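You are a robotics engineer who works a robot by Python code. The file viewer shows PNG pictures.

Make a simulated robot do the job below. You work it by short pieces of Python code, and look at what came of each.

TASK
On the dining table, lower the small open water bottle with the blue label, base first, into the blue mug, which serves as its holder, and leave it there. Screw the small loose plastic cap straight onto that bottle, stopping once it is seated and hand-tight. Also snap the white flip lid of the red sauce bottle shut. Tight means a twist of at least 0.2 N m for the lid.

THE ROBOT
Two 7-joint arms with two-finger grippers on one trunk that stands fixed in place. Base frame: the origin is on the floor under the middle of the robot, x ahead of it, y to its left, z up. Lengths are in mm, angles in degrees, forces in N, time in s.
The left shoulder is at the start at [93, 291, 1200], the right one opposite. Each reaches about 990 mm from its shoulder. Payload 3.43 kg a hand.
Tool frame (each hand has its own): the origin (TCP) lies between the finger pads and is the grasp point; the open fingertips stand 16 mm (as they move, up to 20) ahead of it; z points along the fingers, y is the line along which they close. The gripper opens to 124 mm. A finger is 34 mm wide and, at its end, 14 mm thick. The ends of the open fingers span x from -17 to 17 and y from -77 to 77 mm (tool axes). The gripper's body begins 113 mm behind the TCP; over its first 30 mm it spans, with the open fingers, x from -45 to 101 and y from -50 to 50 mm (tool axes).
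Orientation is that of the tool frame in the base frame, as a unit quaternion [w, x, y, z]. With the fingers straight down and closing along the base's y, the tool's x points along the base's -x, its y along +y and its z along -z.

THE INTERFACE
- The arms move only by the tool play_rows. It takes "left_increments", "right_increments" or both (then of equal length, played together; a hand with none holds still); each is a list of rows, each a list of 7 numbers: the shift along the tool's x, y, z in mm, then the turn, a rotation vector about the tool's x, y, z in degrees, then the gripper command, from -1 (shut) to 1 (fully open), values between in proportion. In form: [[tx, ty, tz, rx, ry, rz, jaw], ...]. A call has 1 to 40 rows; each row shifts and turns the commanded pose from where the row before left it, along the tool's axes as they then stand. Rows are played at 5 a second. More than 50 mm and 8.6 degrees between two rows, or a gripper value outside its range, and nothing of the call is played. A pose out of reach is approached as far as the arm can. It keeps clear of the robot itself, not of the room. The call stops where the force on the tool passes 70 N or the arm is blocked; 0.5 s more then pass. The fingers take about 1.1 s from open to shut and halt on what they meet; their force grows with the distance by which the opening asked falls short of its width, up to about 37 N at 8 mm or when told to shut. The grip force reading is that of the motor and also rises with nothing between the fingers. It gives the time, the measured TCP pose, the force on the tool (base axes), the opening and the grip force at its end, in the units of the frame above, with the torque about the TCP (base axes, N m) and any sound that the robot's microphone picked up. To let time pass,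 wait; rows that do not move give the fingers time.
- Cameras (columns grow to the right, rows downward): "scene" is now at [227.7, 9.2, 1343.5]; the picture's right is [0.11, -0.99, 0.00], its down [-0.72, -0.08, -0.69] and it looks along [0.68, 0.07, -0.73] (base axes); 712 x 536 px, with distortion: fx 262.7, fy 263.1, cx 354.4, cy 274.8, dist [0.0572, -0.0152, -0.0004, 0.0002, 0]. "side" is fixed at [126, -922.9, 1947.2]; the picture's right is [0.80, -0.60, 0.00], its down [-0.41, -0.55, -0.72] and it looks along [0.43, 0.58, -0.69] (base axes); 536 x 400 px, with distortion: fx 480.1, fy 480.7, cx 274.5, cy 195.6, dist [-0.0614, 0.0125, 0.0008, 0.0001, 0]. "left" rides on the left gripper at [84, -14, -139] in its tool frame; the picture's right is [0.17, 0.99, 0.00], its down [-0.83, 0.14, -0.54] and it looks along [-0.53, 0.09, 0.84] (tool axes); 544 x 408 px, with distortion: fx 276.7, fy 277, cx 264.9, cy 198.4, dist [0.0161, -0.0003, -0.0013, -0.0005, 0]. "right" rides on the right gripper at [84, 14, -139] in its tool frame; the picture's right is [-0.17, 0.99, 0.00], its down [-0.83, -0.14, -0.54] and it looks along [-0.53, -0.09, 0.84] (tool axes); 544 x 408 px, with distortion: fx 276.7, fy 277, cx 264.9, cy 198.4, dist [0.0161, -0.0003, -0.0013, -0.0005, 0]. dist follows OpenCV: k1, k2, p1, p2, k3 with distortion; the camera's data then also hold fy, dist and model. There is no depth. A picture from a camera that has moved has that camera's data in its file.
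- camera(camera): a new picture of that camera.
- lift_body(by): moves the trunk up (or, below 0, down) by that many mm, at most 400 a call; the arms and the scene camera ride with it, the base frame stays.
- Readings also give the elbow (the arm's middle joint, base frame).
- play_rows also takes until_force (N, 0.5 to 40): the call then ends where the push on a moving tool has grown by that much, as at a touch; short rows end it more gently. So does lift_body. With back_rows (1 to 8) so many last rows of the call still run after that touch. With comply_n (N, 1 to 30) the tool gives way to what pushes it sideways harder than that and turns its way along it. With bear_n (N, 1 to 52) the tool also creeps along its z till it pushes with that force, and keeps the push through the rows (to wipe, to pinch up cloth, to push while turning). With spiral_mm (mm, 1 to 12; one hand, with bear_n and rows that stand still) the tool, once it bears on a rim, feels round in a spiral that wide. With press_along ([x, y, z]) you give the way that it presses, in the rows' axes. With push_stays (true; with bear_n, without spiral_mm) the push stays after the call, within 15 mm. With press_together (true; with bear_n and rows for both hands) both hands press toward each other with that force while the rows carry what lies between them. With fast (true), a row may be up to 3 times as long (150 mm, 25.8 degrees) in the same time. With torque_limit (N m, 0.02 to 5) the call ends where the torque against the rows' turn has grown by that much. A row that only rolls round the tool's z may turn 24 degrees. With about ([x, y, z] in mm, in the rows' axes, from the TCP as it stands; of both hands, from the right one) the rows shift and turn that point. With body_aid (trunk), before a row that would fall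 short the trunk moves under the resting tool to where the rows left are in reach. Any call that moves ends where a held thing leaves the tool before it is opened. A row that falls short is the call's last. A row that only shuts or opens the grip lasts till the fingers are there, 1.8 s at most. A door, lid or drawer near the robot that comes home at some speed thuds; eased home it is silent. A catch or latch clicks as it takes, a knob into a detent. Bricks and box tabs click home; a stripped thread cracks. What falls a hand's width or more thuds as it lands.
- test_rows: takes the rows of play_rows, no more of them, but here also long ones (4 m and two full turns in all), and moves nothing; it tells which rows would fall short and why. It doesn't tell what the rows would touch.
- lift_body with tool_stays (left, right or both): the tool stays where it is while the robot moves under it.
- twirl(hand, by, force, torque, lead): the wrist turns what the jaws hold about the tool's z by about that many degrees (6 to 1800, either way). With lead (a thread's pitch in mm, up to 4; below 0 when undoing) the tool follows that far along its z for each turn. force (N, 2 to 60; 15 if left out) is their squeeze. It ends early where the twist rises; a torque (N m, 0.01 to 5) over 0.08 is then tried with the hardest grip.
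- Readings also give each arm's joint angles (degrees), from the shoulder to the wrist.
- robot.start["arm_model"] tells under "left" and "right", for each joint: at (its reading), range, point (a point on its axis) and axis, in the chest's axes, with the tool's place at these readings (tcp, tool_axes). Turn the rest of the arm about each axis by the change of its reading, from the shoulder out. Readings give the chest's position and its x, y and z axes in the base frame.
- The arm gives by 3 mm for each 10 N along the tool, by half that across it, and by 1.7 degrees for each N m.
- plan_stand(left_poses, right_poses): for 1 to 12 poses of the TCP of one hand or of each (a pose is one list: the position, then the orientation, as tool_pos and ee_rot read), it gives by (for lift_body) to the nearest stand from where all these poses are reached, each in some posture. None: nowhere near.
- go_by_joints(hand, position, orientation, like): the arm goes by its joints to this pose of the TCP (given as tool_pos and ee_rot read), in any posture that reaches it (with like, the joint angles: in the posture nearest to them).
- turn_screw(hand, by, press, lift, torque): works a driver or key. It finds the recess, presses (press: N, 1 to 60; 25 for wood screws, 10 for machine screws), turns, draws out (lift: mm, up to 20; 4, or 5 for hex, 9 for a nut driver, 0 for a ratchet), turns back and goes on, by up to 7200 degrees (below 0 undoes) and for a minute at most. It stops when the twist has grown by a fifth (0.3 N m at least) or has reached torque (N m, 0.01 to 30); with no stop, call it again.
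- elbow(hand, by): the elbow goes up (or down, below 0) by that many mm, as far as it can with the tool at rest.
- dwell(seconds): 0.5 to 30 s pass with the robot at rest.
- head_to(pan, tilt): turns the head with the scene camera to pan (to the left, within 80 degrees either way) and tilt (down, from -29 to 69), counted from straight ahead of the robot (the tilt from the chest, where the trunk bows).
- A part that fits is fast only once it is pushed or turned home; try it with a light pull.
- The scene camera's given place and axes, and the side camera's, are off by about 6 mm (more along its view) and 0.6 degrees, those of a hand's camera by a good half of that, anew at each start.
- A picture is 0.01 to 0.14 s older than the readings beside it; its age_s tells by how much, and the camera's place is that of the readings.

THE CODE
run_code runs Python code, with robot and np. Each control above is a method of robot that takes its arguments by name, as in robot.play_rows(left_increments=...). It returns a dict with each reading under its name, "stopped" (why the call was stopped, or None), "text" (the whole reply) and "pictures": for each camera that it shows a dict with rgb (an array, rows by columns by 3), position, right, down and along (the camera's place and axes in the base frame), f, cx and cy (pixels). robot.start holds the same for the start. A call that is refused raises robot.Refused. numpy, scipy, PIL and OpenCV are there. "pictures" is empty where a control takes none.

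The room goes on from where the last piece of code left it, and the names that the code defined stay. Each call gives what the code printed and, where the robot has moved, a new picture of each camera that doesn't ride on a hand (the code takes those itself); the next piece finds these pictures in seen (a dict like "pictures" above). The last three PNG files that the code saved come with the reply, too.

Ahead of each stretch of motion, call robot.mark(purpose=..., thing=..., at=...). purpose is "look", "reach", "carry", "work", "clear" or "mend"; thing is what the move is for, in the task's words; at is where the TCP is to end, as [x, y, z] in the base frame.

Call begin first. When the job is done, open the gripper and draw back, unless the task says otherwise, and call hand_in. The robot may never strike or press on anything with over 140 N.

Request:
begin()

```text
The code runs in /workdir/runs/start0.
clock: 0.0
left_tool_pos: [557.2, 197.3, 1087.2]
left_ee_rot: [0.001, -0.001, 1.0, 0.0]
left_force: [0.7, 0.4, 0.2]
left_ft_torque: [-0.03, 0.0, 0.0]
left_finger_gap: 123.9
left_grasp_force: 0.0
left_joint angles: [160.1, 25.3, -107.8, 99.9, -83.6, 32.3, 161.1]
left_elbow: [386.1, 428.2, 1409.4]
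right_tool_pos: [421.2, -588.7, 1148.9]
right_ee_rot: [0.0, 0.0, 1.0, 0.0]
right_force: [-0.6, 0.2, -0.4]
right_ft_torque: [0.01, -0.03, 0.03]
right_finger_gap: 124.1
right_grasp_force: 0.1
right_joint angles: [32.6, 135.5, 0.7, 103.0, -77.0, 43.9, 108.8]
right_elbow: [129.9, -560.2, 1474.4]
trunk travel left (down, up): [-353.0, 238.0]
chest position: [77.0, 0.8, 1212.4]
chest axes: [[0.8365, 0.0002, -0.5479], [-0.0002, 1.0, 0.0], [0.5479, 0.0001, 0.8365]]
head pan, tilt: [6.2, 46.6]
at 0 s; pictures: scene, side
```

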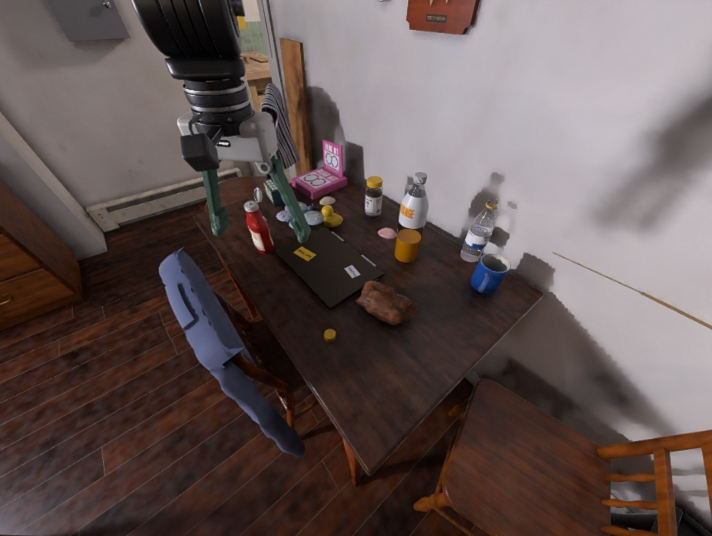

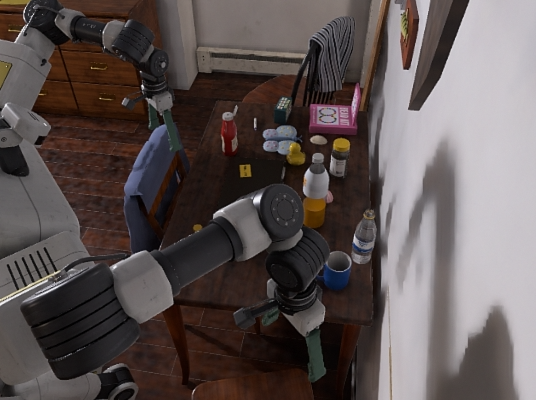

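```python
import cv2, json
from PIL import Image
print(robot.start.keys())
for k,v in robot.start.items():
    if k not in ('pictures',): print(k, v)
for k,p in robot.start['pictures'].items():
    print(k, {a:b for a,b in p.items() if a!='rgb'})
def save(p,name,box=None,s=1):
    im=p['rgb'] if isinstance(p,dict) else p
    if box: im=im[box[1]:box[3],box[0]:box[2]]
    im=cv2.resize(np.ascontiguousarray(im),None,fx=s,fy=s,interpolation=cv2.INTER_CUBIC)
    Image.fromarray(im).save(name)
P0=robot.start['pictures']
save(P0['scene'],'a.png',(200,130,560,400),4)
save(P0['side'],'b.png',(170,70,410,330),4)
```

```text
dict_keys(['stopped', 'text', 'clock', 'left_tool_pos', 'left_ee_rot', 'left_force', 'left_ft_torque', 'left_finger_gap', 'left_grasp_force', 'left_joint angles', 'left_elbow', 'right_tool_pos', 'right_ee_rot', 'right_force', 'right_ft_torque', 'right_finger_gap', 'right_grasp_force', 'right_joint angles', 'right_elbow', 'trunk travel left (down, up)', 'chest position', 'chest axes', 'head pan, tilt', 'pictures', 'arm_model'])
stopped None
text clock: 0.0
left_tool_pos: [557.2, 197.3, 1087.2]
left_ee_rot: [0.001, -0.001, 1.0, 0.0]
left_force: [0.7, 0.4, 0.2]
left_ft_torque: [-0.03, 0.0, 0.0]
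left_finger_gap: 123.9
left_grasp_force: 0.0
left_joint angles: [160.1, 25.3, -107.8, 99.9, -83.6, 32.3, 161.1]
left_elbow: [386.1, 428.2, 1409.4]
right_tool_pos: [421.2, -588.7, 1148.9]
right_ee_rot: [0.0, 0.0, 1.0, 0.0]
right_force: [-0.6, 0.2, -0.4]
right_ft_torque: [0.01, -0.03, 0.03]
right_finger_gap: 124.1
right_grasp_force: 0.1
right_joint angles: [32.6, 135.5, 0.7, 103.0, -77.0, 43.9, 108.8]
right_elbow: [129.9, -560.2, 1474.4]
trunk travel left (down, up): [-353.0, 238.0]
chest position: [77.0, 0.8, 1212.4]
chest axes: [[0.8365, 0.0002, -0.5479], [-0.0002, 1.0, 0.0], [0.5479, 0.0001, 0.8365]]
head pan, tilt: [6.2, 46.6]
clock 0.0
left_tool_pos [557.2, 197.3, 1087.2]
left_ee_rot [0.001, -0.001, 1.0, 0.0]
left_force [0.7, 0.4, 0.2]
left_ft_torque [-0.03, 0.0, 0.0]
left_finger_gap 123.9
left_grasp_force 0.0
left_joint angles [160.1, 25.3, -107.8, 99.9, -83.6, 32.3, 161.1]
left_elbow [386.1, 428.2, 1409.4]
right_tool_pos [421.2, -588.7, 1148.9]
right_ee_rot [0.0, 0.0, 1.0, 0.0]
right_force [-0.6, 0.2, -0.4]
right_ft_torque [0.01, -0.03, 0.03]
right_finger_gap 124.1
right_grasp_force 0.1
right_joint angles [32.6, 135.5, 0.7, 103.0, -77.0, 43.9, 108.8]
right_elbow [129.9, -560.2, 1474.4]
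trunk travel left (down, up) [-353.0, 238.0]
chest position [77.0, 0.8, 1212.4]
chest axes [[0.8365, 0.0002, -0.5479], [-0.0002, 1.0, 0.0], [0.5479, 0.0001, 0.8365]]
head pan, tilt [6.2, 46.6]
arm_model {'left': {'at': [160.15, 25.35, -107.82, 99.92, -83.65, 32.33, 161.12], 'range': [[-66.0, 170.0], [-23.0, 147.0], [-147.0, 147.0], [2.0, 144.0], [-84.0, 84.0], [-115.0, 115.0], [-172.0, 172.0]], 'point': [[20.0, 216.0, 0.0], [20.0, 291.0, 0.0], [55.4, 340.4, 98.1], [151.8, 428.1, 336.1], [264.8, 183.6, 399.9], [335.9, 197.5, 365.4], [366.1, 197.5, 319.4]], 'axis': [[0.0, -1.0, 0.0], [-0.9406, 0.0, 0.3396], [-0.3069, -0.4281, -0.85], [0.8509, 0.2766, -0.4466], [-0.3757, -0.2735, -0.8854], [-0.2707, 0.9462, -0.1774], [-0.5479, 0.0001, 0.8365]], 'slides': [False, False, False, False, False, False, False], 'tcp': [470.2, 197.5, 160.5], 'tool_axes': [[-0.8365, -0.0002, -0.5479], [-0.0001, 1.0, -0.0002], [0.5479, -0.0001, -0.8365]]}, 'right': {'at': [32.6, 135.45, 0.68, 102.98, -76.97, 43.91, 108.77], 'range': [[-66.0, 170.0], [-23.0, 147.0], [-147.0, 147.0], [2.0, 144.0], [-84.0, 84.0], [-115.0, 115.0], [-172.0, 172.0]], 'point': [[20.0, -216.1, 0.0], [20.0, -291.0, 0.0], [-24.3, -372.0, 69.3], [-100.8, -560.6, 248.6], [141.4, -536.9, 380.4], [188.0, -589.7, 341.9], [218.2, -589.7, 295.9]], 'axis': [[0.0, -1.0, 0.0], [-0.8425, 0.0, -0.5388], [-0.384, -0.7015, 0.6004], [-0.388, 0.7126, 0.5845], [-0.186, -0.6817, 0.7076], [0.792, 0.3221, 0.5186], [0.5479, -0.0004, -0.8366]], 'slides': [False, False, False, False, False, False, False], 'tcp': [322.3, -589.8, 137.0], 'tool_axes': [[-0.8366, -0.0003, -0.5479], [0.0, 1.0, -0.0005], [0.5479, -0.0004, -0.8366]]}}
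scene {'position': array([ 227.7,    9.2, 1343.5]), 'right': array([ 0.1088, -0.9941,  0.    ]), 'down': array([-0.7219, -0.079 , -0.6874]), 'along': array([ 0.6833,  0.0748, -0.7263]), 'f': 262.7, 'cx': 354.4, 'cy': 274.8, 'fy': 263.1, 'dist': array([ 0.0572, -0.0152, -0.0004,  0.0002,  0.    ]), 'model': 'radial', 'age_s': 0.094}
right {'position': array([ 338.7, -576.9, 1285.6]), 'right': array([ 1.651e-01,  9.863e-01, -6.000e-04]), 'down': array([ 0.8303, -0.1387,  0.5398]), 'along': array([ 0.5324, -0.0896, -0.8417]), 'f': 276.7, 'cx': 264.9, 'cy': 198.4, 'fy': 277.0, 'dist': array([ 0.0161, -0.0003, -0.0013, -0.0005,  0.    ]), 'model': 'radial', 'age_s': 0.074}
left {'position': array([ 474.1,  183.6, 1226.3]), 'right': array([-1.662e-01,  9.861e-01, -4.000e-04]), 'down': array([0.8301, 0.1401, 0.5396]), 'along': array([ 0.5323,  0.0892, -0.8419]), 'f': 276.7, 'cx': 264.9, 'cy': 198.4, 'fy': 277.0, 'dist': array([ 0.0161, -0.0003, -0.0013, -0.0005,  0.    ]), 'model': 'radial', 'age_s': 0.096}
side {'position': array([ 126. , -922.9, 1947.2]), 'right': array([ 0.7997, -0.6004,  0.    ]), 'down': array([-0.4139, -0.5514, -0.7243]), 'along': array([ 0.4349,  0.5793, -0.6895]), 'f': 480.1, 'cx': 274.5, 'cy': 195.6, 'fy': 480.7, 'dist': array([-0.0614,  0.0125,  0.0008,  0.0001,  0.    ]), 'model': 'radial', 'age_s': 0.1}
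at 0 s; pictures: a.png, b.png
```

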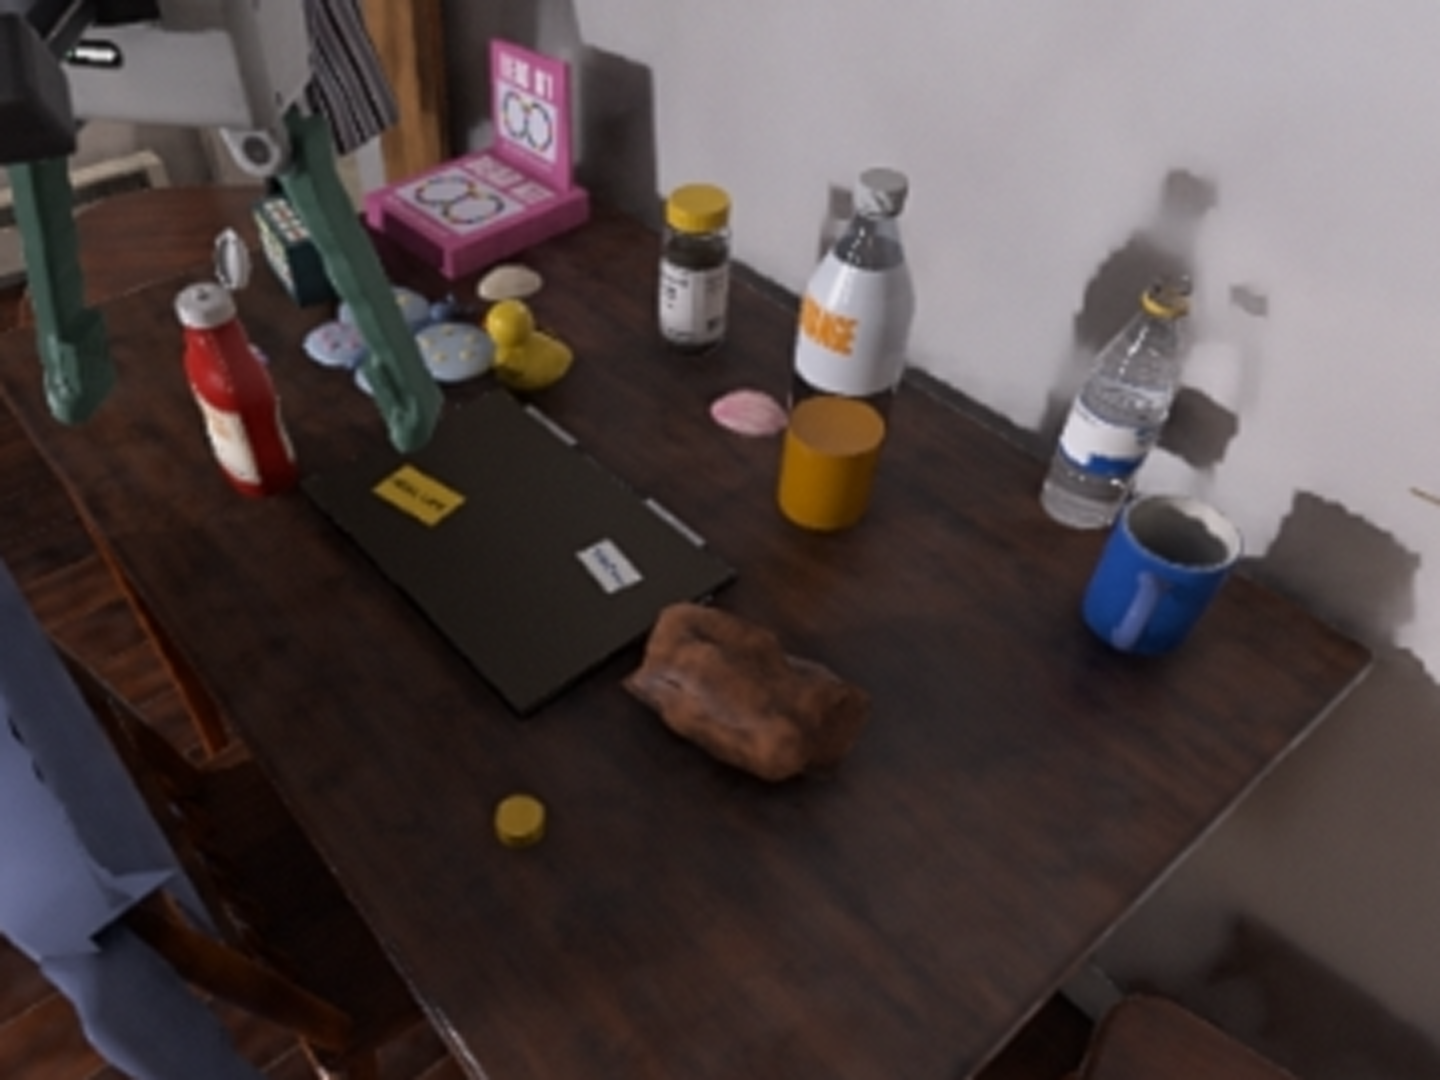

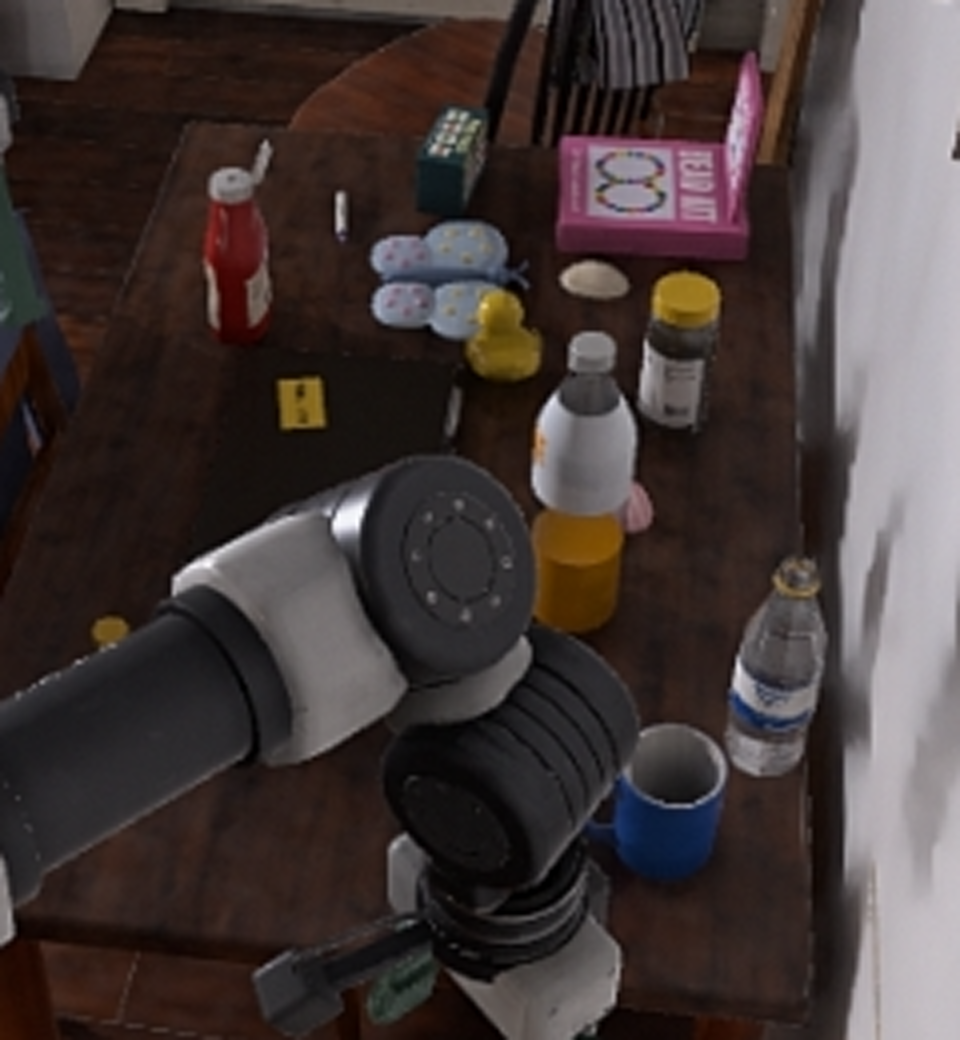

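```python
from scipy.spatial.transform import Rotation as R
def ray(p,uv):
    K=np.array([[p['f'],0,p['cx']],[0,p.get('fy',p['f']),p['cy']],[0,0,1]])
    n=cv2.undistortPointsIter(np.array([[uv]],float),K,np.array(p['dist'],float),None,None,(3,50,1e-9))[0,0]
    d=n[0]*np.array(p['right'])+n[1]*np.array(p['down'])+np.array(p['along'])
    return np.array(p['position'],float),d/np.linalg.norm(d)
def proj(p,X):
    X=np.atleast_2d(np.array(X,float))-np.array(p['position'])
    M=np.array([p['right'],p['down'],p['along']])
    K=np.array([[p['f'],0,p['cx']],[0,p.get('fy',p['f']),p['cy']],[0,0,1]])
    return cv2.projectPoints(X@M.T,np.zeros(3),np.zeros(3),K,np.array(p['dist'],float))[0][:,0]
def tri(*obs):
    A=np.zeros((3,3));b=np.zeros(3);rs=[]
    for p,uv in obs:
        o,d=ray(p,uv);M=np.eye(3)-np.outer(d,d);A+=M;b+=M@o;rs.append((o,M))
    X=np.linalg.solve(A,b)
    return X.round(1),[round(float(np.linalg.norm(M@(X-o))),1) for o,M in rs]
def onz(p,uv,z):
    o,d=ray(p,uv);return (o+d*(z-o[2])/d[2]).round(1)
S,D=P0['scene'],P0['side']
a=lambda x,y:(200+(x+.5)/4-.5,130+(y+.5)/4-.5)
b=lambda x,y:(170+(x+.5)/4-.5,70+(y+.5)/4-.5)
for n,u,v in [('cap top',a(520,813),b(110,628)),('bottle mouth',a(1170,287),b(798,570)),('mug rim',a(1183,532),b(675,765)),('sauce top',a(203,299),b(231,180)),('lid tip',a(229,231),b(267,142)),('orange top',a(884,180),b(592,345)),('jar top',a(699,197),b(686,288)),('sticker',a(420,495),b(301,403)),('table corner',a(1371,655),b(808,1015))]:
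    print(n,tri((S,u),(D,v)))
save(P0['left'],'a.png',None,2);save(P0['right'],'b.png',None,2)
```

```text
cap top (array([574.5, 111. , 756.7]), [2.6, 2.6])
bottle mouth (array([ 937.7, -303.1,  939.8]), [3.7, 3.7])
mug rim (array([ 809.7, -323.3,  827.3]), [5.3, 5.3])
sauce top (array([898.2, 402.4, 911.3]), [6.9, 6.9])
lid tip (array([929. , 382.6, 951.4]), [7.3, 7.3])
orange top (array([ 916.6,  -88.6, 1020.6]), [5.2, 5.2])
jar top (array([1149.7,   39.9,  888.4]), [7.3, 7.3])
sticker (array([863.1, 247.4, 759.6]), [5.4, 5.4])
table corner (array([ 800.5, -493.7,  721. ]), [1.6, 1.6])
at 0 s; pictures: a.png, b.png
```

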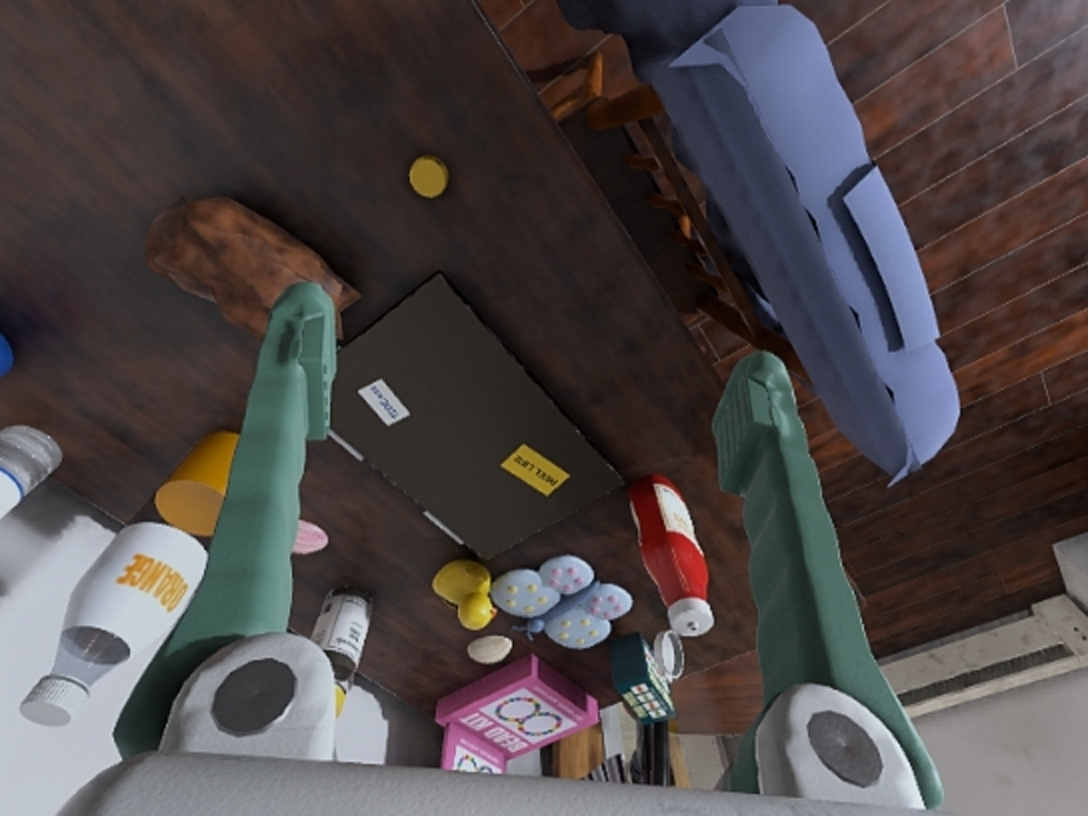

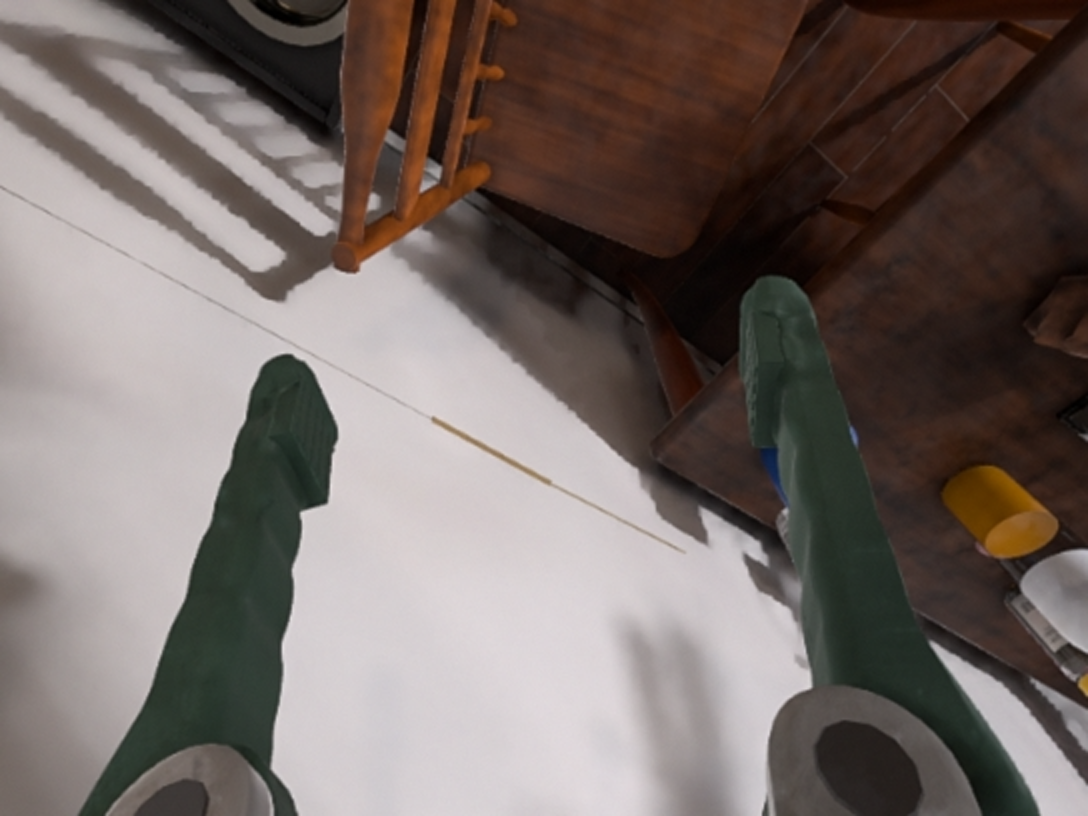

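```python
def grid(p,name,box,s,step=10,marks=None,gain=1.0):
    im=p['rgb'][box[1]:box[3],box[0]:box[2]]
    im=np.clip(255*(im/255.)**(1/gain),0,255).astype(np.uint8)
    im=cv2.resize(np.ascontiguousarray(im),None,fx=s,fy=s,interpolation=cv2.INTER_CUBIC)
    f=lambda u,v:(int(round((u-box[0]+.5)*s-.5)),int(round((v-box[1]+.5)*s-.5)))
    for u in range((box[0]//step+1)*step,box[2],step):
        x=f(u,0)[0];cv2.line(im,(x,0),(x,8),(0,255,0),1);cv2.putText(im,str(u),(x-12,20),0,.4,(0,255,0),1)
    for v in range((box[1]//step+1)*step,box[3],step):
        y=f(0,v)[1];cv2.line(im,(0,y),(8,y),(0,255,0),1);cv2.putText(im,str(v),(10,y+4),0,.4,(0,255,0),1)
    if marks is not None:
        for u,v in marks: cv2.circle(im,f(u,v),1,(0,255,0),-1)
    if name: Image.fromarray(im).save(name)
    return im
L0,R0=P0['left'],P0['right']
grid(S,'a.png',(235,180,415,350),6,gain=1.5)
grid(D,'b.png',(185,80,365,240),6,gain=1.5)
grid(L0,'c.png',(160,180,370,390),5,gain=1.5)
```

```text
at 0 s; pictures: a.png, b.png, c.png
```

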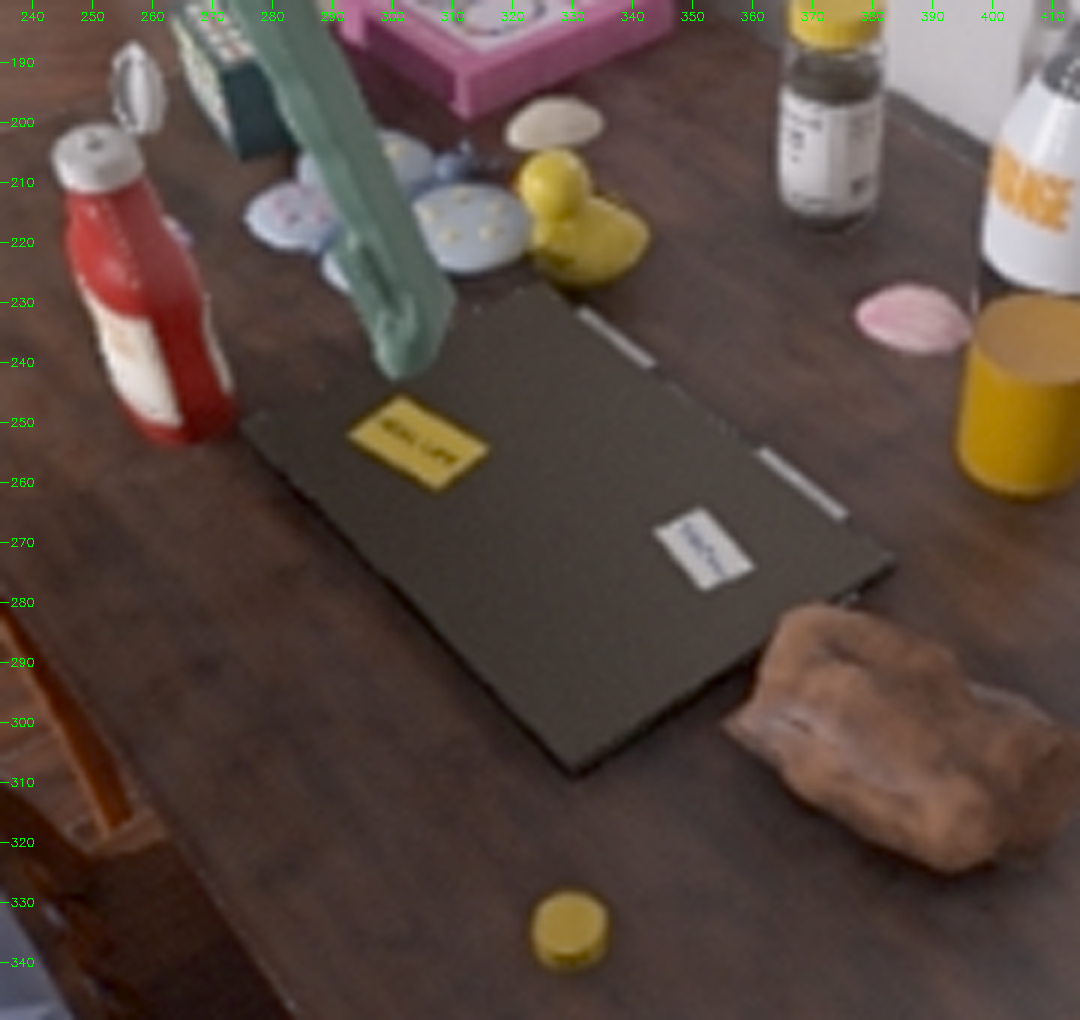

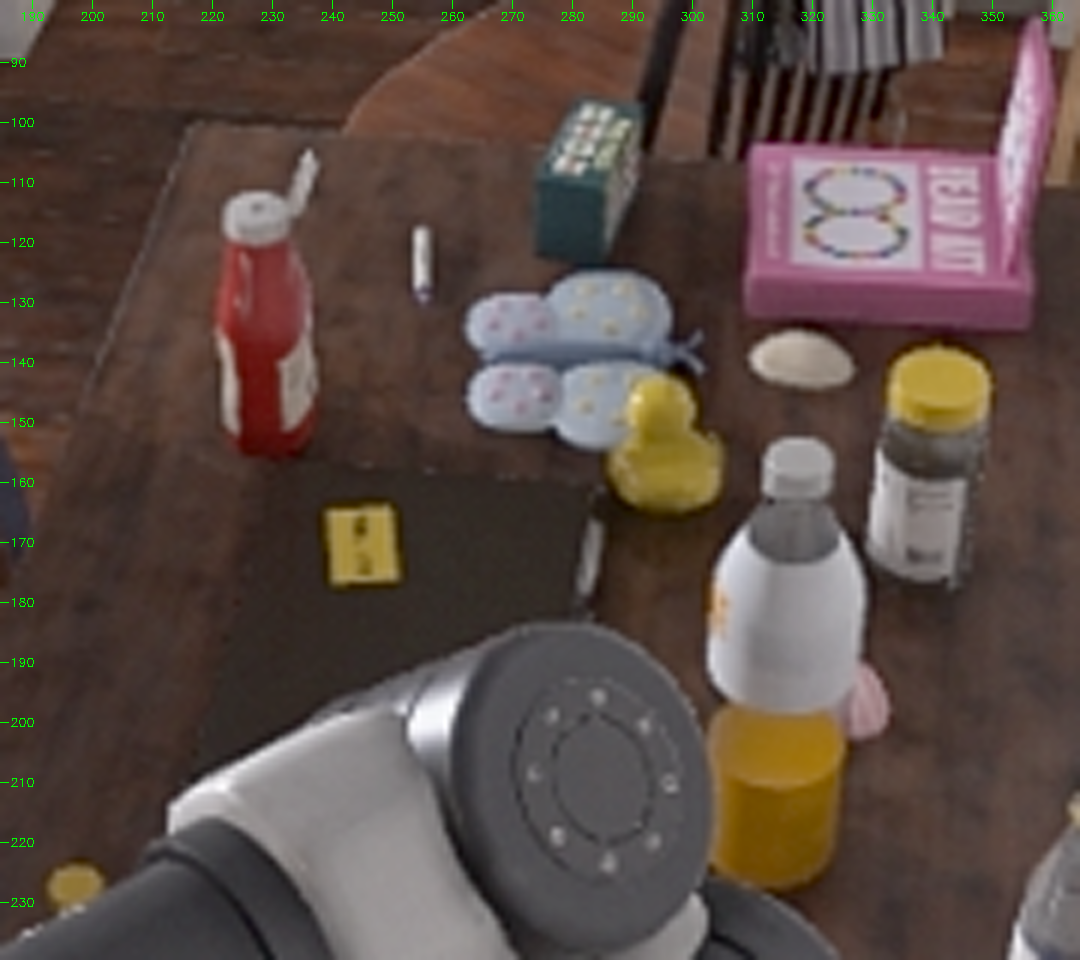

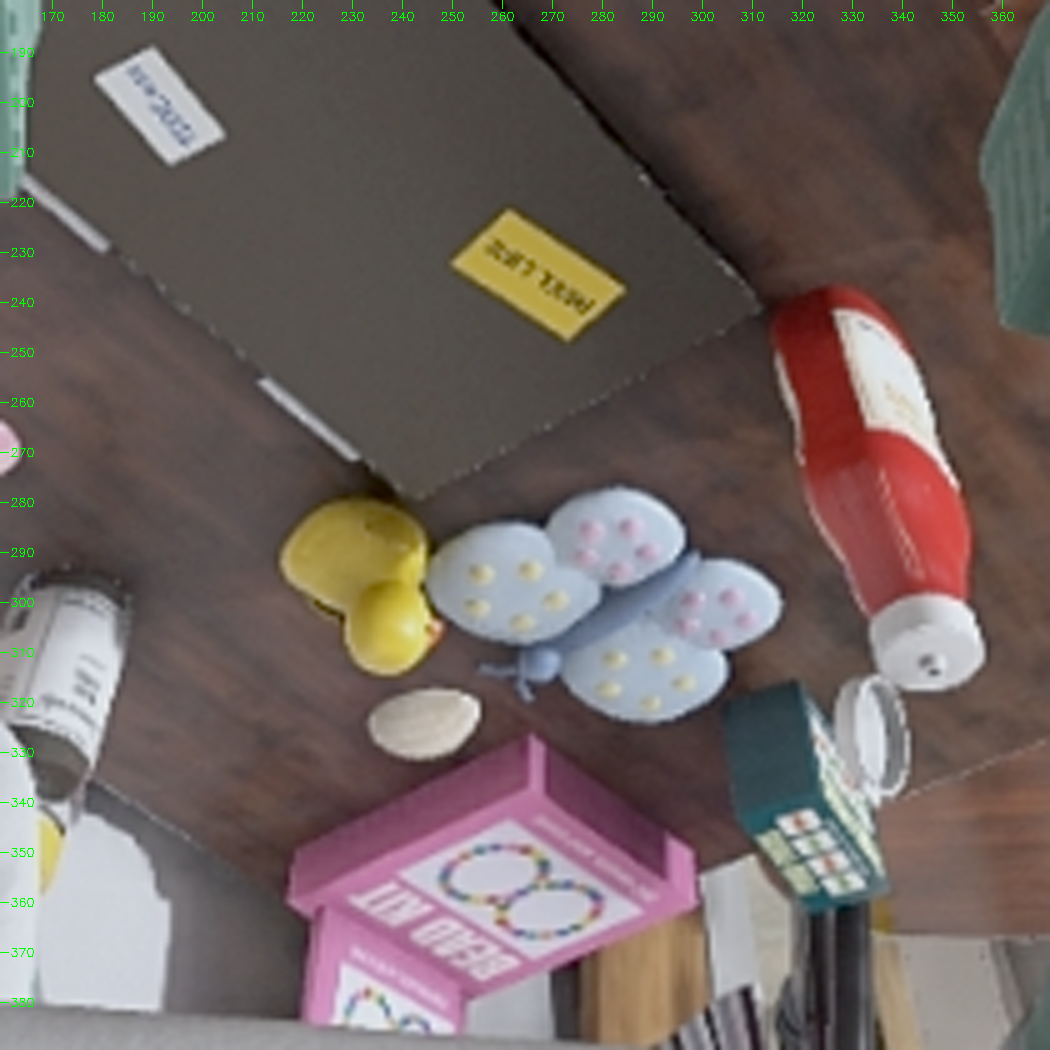

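```python
grid(S,'a.png',(385,165,555,310),7,gain=1.5)
grid(D,'b.png',(295,190,395,335),7,gain=1.5)
i1=grid(R0,None,(314,190,544,330),5,gain=1.8)
i2=grid(L0,None,(0,60,230,160),5,gain=1.5)
Image.fromarray(np.vstack([i1,i2])).save('c.png')
```

```text
at 0 s; pictures: a.png, b.png, c.png
```

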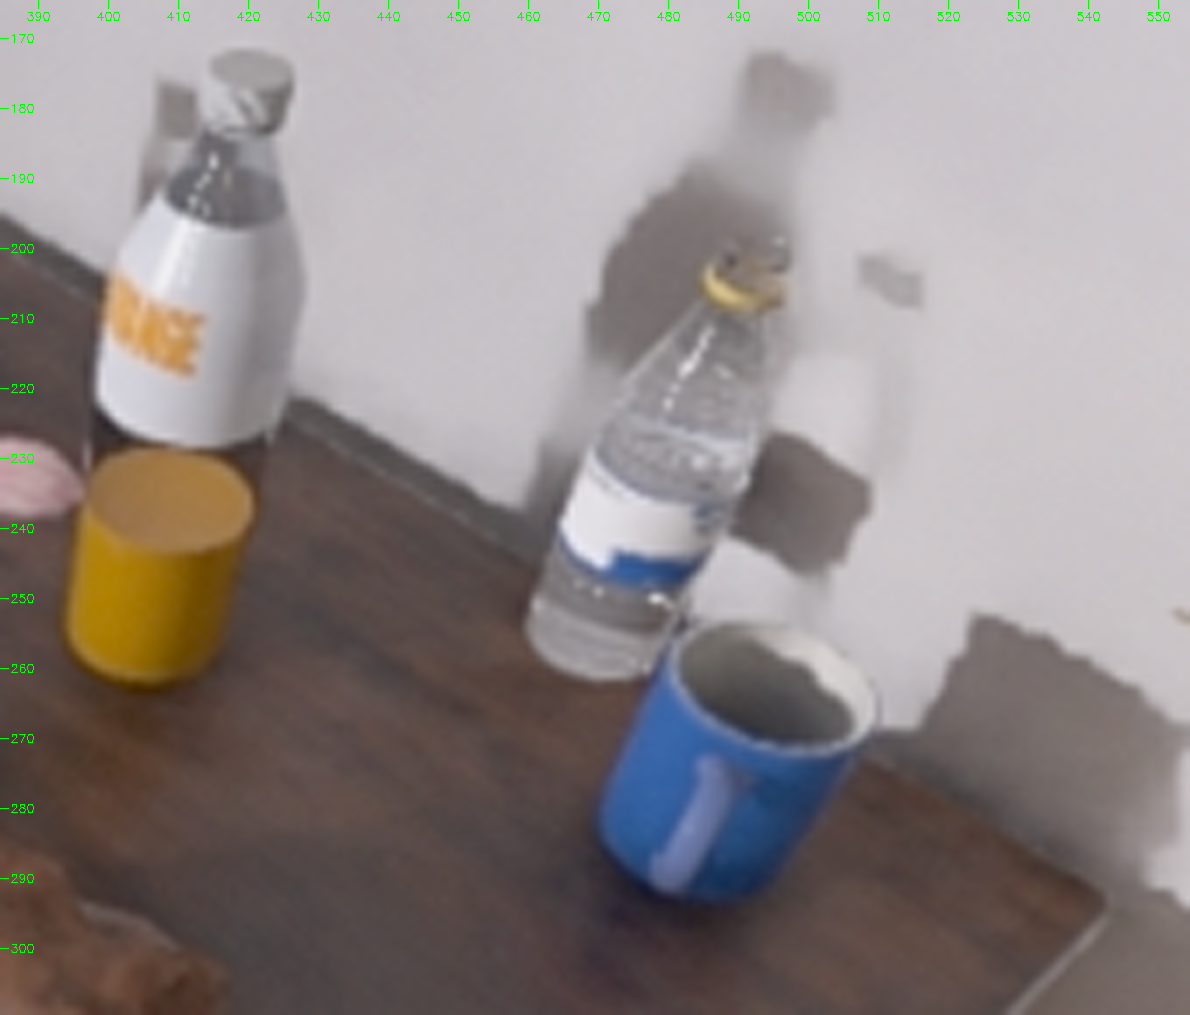

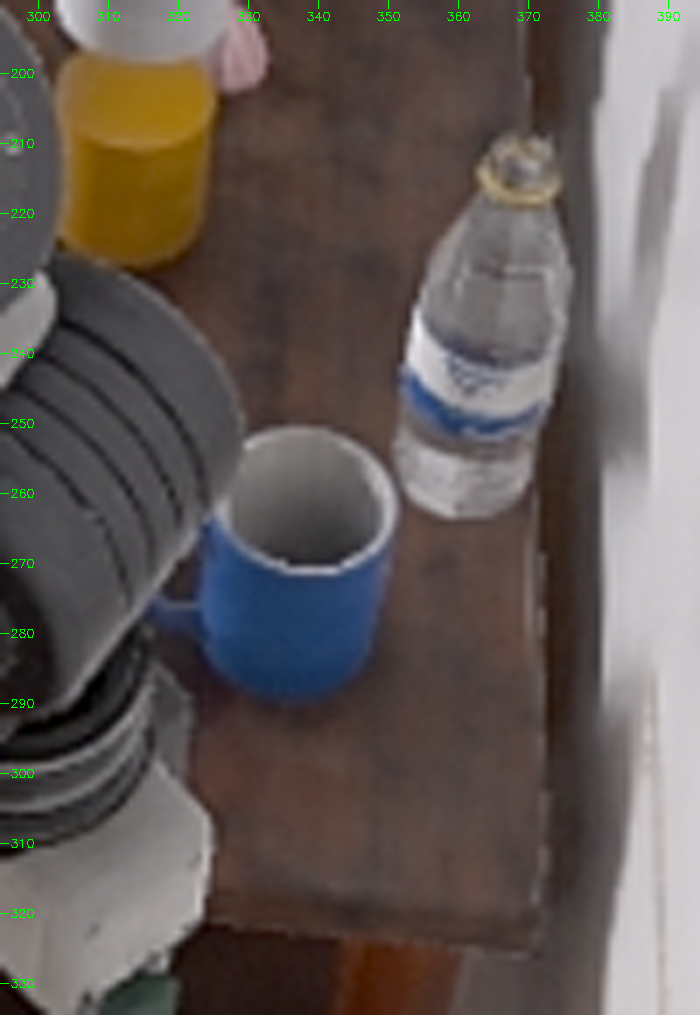

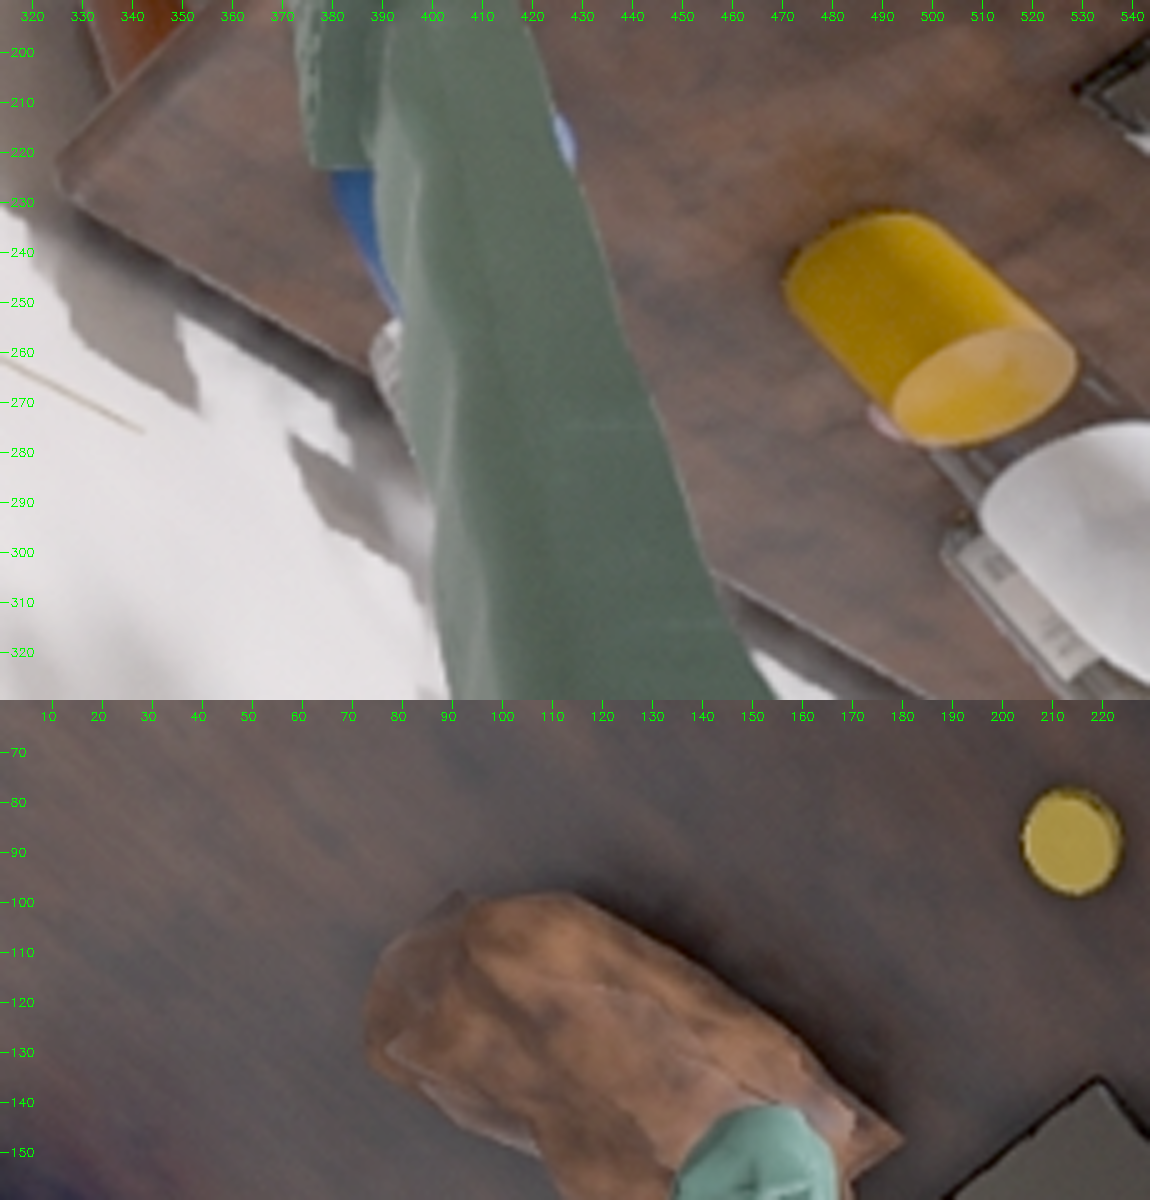

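```python
from scipy.optimize import least_squares
def G(x0,y0,s): return lambda x,y:(x0+(x+.5)/s-.5,y0+(y+.5)/s-.5)
for k in P0: P0[k]['cam']=k
s1=G(235,180,6);d1=G(185,80,6);l1=G(160,180,5);s2=G(385,165,7);d2=G(295,190,7);r2=G(314,190,5);l2=lambda x,y:G(0,60,5)(x,y-700);h=G(0,0,2)
OBS={
'st1':[(S,s1(347,435)),(D,d1(323,507)),(L0,l1(627,290))],
'st2':[(S,s1(403,395)),(D,d1(396,503)),(L0,l1(569,343))],
'st3':[(S,s1(491,449)),(D,d1(402,582)),(L0,l1(449,263))],
'st4':[(S,s1(439,492)),(D,d1(329,586)),(L0,l1(509,208))],
'w1':[(S,s1(654,532)),(L0,l1(227,135))],
'w2':[(S,s1(702,507)),(L0,l1(171,166))],
'w3':[(S,s1(756,566)),(L0,l1(93,78))],
'w4':[(S,s1(706,591)),(L0,l1(153,45))],
'cap':[(S,s1(570,922)),(D,d1(76,885)),(L0,l2(1071,845))],
'nozzle':[(S,s1(96,144)),(D,d1(257,208)),(L0,l1(931,666))],
'lidtip':[(S,s1(133,43)),(D,d1(311,149)),(L0,l1(877,805))],
'duckhead':[(S,s1(553,184)),(D,d1(661,408)),(L0,l1(388,628))],
'shell':[(S,s1(555,123)),(D,d1(801,360)),(L0,l1(425,724))],
'boxb':[(S,s1(468,120)),(D,d1(746,312)),(L0,l1(533,734))],
'lapc':[(S,s1(574,768)),(L0,l2(1099,1082))],
'lapc2':[(S,s1(893,558)),(R0,r2(1092,97))],
'juice':[(S,s2(169,499)),(D,d2(138,95)),(R0,r2(984,386))],
'otop':[(S,s2(251,71)),(D,d1(799,457)),(L0,h(47,712))],
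'tcorner':[(S,s2(1107,905)),(D,d2(543,918)),(R0,r2(70,199))],
'ring':[(S,s2(745,283)),(D,d2(520,176))],
'mug':[(S,s2(773,688)),(D,d2(306,500))],
}
COR={k:np.zeros(6) for k in P0}
def cor(p,c=None):
    c=COR[p['cam']] if c is None else c
    M=np.array([p['right'],p['down'],p['along']]).T
    u,_,vt=np.linalg.svd(M);M=u@vt
    q=dict(p);q['position']=np.array(p['position'])+M@c[:3]
    M2=M@R.from_rotvec(np.radians(c[3:])).as_matrix()
    q['right'],q['down'],q['along']=M2.T
    return q
def bundle(OBS,verbose=True):
    names=list(OBS);cams=['scene','side','left','right']
    x0=np.concatenate([COR[c] for c in cams]+[tri(*[(cor(p),uv) for p,uv in OBS[n]])[0] for n in names])
    sig={'scene':[4,4,7,.4,.4,.4],'side':[4,4,7,.4,.4,.4],'left':[2,2,3.5,.22,.22,.22],'right':[2,2,3.5,.22,.22,.22]}
    def res(x):
        r=[];cc={c:x[6*i:6*i+6] for i,c in enumerate(cams)};cache={}
        for j,n in enumerate(names):
            X=x[24+3*j:27+3*j]
            for p,uv in OBS[n]:
                if id(p) not in cache: cache[id(p)]=cor(p,cc[p['cam']])
                r+=list((proj(cache[id(p)],X)[0]-uv)/.4)
        for c in cams: r+=list(cc[c]/sig[c])
        return np.array(r)
    s=least_squares(res,x0,loss='soft_l1',f_scale=2)
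    cov=np.linalg.inv(s.jac.T@s.jac);sd=np.sqrt(np.diag(cov))
    for i,c in enumerate(cams):
        COR[c]=s.x[6*i:6*i+6];print(c,COR[c].round(2),sd[6*i:6*i+6].round(2))
    out={}
    for j,n in enumerate(names):
        out[n]=s.x[24+3*j:27+3*j]
        if verbose: print(n,out[n].round(1),sd[24+3*j:27+3*j].round(1),[round(float(np.linalg.norm(proj(cor(p),out[n])[0]-uv)),1) for p,uv in OBS[n]])
    return out
PT=bundle(OBS)
```

```text
scene [ 1.07  0.39  0.3   0.27 -0.4  -0.64] [2.55 2.58 3.05 0.2  0.19 0.17]
side [-0.23 -1.56  2.83 -0.26  0.19 -0.39] [3.67 3.45 5.2  0.14 0.15 0.21]
left [ 0.28  0.76 -1.54 -0.03  0.03 -0.13] [1.85 1.79 2.87 0.17 0.19 0.17]
right [-0.52 -0.83  1.55  0.2  -0.09  0.41] [1.9  1.91 3.07 0.21 0.19 0.21]
st1 [874.7 298.3 746.7] [4.5 3.5 5.3] [0.3, 0.1, 0.2]
st2 [918.  279.3 740.3] [4.7 3.5 5.3] [0.2, 0.3, 0.3]
st3 [879.7 216.8 738.9] [4.3 3.1 4.9] [0.2, 0.1, 0.1]
st4 [840.4 238.  741.8] [4.2 3.1 5. ] [0.3, 0.4, 0.5]
w1 [822.  114.1 743.5] [5.  2.6 6.1] [0.2, 0.1]
w2 [841.8  91.3 744.8] [5.1 2.6 6. ] [0.1, 0.1]
w3 [804.6  57.5 741.4] [4.5 2.6 5.7] [0.0, 0.0]
w4 [784.9  81.4 740.3] [4.4 2.6 5.7] [0.1, 0.1]
cap [583.9 115.3 737.4] [2.7 2.3 4.3] [0.2, 0.1, 0.1]
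nozzle [909.6 413.9 900.7] [5.3 4.3 4.7] [0.3, 0.2, 0.2]
lidtip [938.9 393.3 941.1] [5.2 4.  4.2] [0.2, 0.6, 0.3]
duckhead [1086.5  217.   781.5] [5.5 3.4 4.9] [0.5, 0.1, 0.2]
shell [1242.3  252.1  730.6] [6.7 4.  5.6] [0.2, 0.3, 0.2]
boxb [1248.6  319.4  726.1] [7.1 4.5 5.8] [0.4, 0.3, 0.1]
lapc [665.  130.5 736.9] [3.5 2.5 5.7] [0.5, 0.3]
lapc2 [823.9 -14.5 735.6] [3.9 2.7 4.5] [0.3, 0.2]
juice [928.3 -85.5 810.2] [4.1 2.6 4.1] [0.1, 0.2, 0.1]
otop [ 926.5  -84.6 1014.9] [3.6 2.3 3.2] [0.1, 0.0, 0.0]
tcorner [ 813.8 -493.7  719.4] [3.9 2.7 4.7] [0.7, 0.1, 0.5]
ring [ 948.5 -302.3  924.3] [4.  2.6 3.8] [0.4, 0.4]
mug [ 820.8 -323.1  819.7] [3.6 2.5 4. ] [0.2, 0.2]
at 0 s; pictures: none, as the robot has not moved
```

```python
def circ(c,r,n=40,ax=(0,0,1)):
    ax=np.array(ax,float);ax/=np.linalg.norm(ax)
    u=np.cross(ax,[0,1,0.01]);u/=np.linalg.norm(u);v=np.cross(ax,u)
    t=np.linspace(0,2*np.pi,n,endpoint=False)
    return np.array(c)+r*(np.outer(np.cos(t),u)+np.outer(np.sin(t),v))
Sc,Dc,Lc,Rc=cor(S),cor(D),cor(L0),cor(R0)
B=np.array([948.5,-302.3]);M_=np.array([820.8,-323.1])
pts=np.vstack([circ([*B,924],17),circ([*B,727],33),circ([*B,825],33),circ([*B,785],33),circ([*B,860],32),circ([*M_,820],41),circ([*M_,724],40)])
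grid(S,'a.png',(445,185,535,305),9,marks=proj(Sc,pts),gain=1.5)
grid(D,'b.png',(305,195,395,305),9,marks=proj(Dc,pts),gain=1.5)
print('table corners',onz(Sc,(369,475),722),onz(Dc,d1(192,125),722),onz(Sc,s2(290,420),722),onz(Dc,d2(523,20),722))
print('wall pts',tri((Sc,(553,253)),(Rc,h(686,552))),tri((Sc,(640,292)),(Rc,h(551,484))))
def quat(M):
    q=R.from_matrix(M).as_quat();return [q[3],q[0],q[1],q[2]]
def mat(q): return R.from_quat([q[1],q[2],q[3],q[0]]).as_matrix()
def down(yaw): return R.from_euler('z',yaw,degrees=True).as_matrix()@np.diag([-1.,1,-1])
def side(yaw,pitch,roll=0):
    # fingers point along yaw, pitched down; camera (tool x) on top
    return R.from_euler('z',yaw,degrees=True).as_matrix()@R.from_euler('y',pitch-90,degrees=True).as_matrix()@np.diag([1.,-1,-1])@R.from_euler('z',roll,degrees=True).as_matrix()
print(side(0,0).round(2))
def pose(p,M): return [float(v) for v in list(p)+quat(M)]
for nm,kw in [('L hold',dict(left_poses=[pose([*M_,850],side(-40,10))])),('L pick',dict(left_poses=[pose([*B,850],side(-35,10))])),('R screw',dict(right_poses=[pose([*M_,950],down(0))])),('R pick side',dict(right_poses=[pose([*B,850],side(0,20))])),('R pick top',dict(right_poses=[pose([*B,930],down(0)),pose([*M_,1050],down(0))])),('L screw',dict(left_poses=[pose([*M_,950],down(0))])),('R cap',dict(right_poses=[pose([584,115,742],down(0))])),('L sauce',dict(left_poses=[pose([910,414,920],down(0))]))]:
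    r=robot.plan_stand(**kw);print(nm,r['text'])
```

```text
table corners [308.4 -11.  722. ] [1063.   766.7  722. ] [1125.6 -170.1  722. ] [1192.5  -99.8  722. ]
wall pts (array([ 865.5, -482.9,  833.1]), [0.3, 0.3]) (array([ 731.9, -622.4,  838.2]), [2.0, 2.0])
[[ 0.  0.  1.]
 [ 0. -1.  0.]
 [ 1.  0. -0.]]
L hold by: None
L pick by: None
R screw by: None
R pick side by: -200.0
R pick top by: None
L screw by: None
R cap by: None
L sauce by: None
at 0 s; pictures: scene, side, a.png, b.png
```

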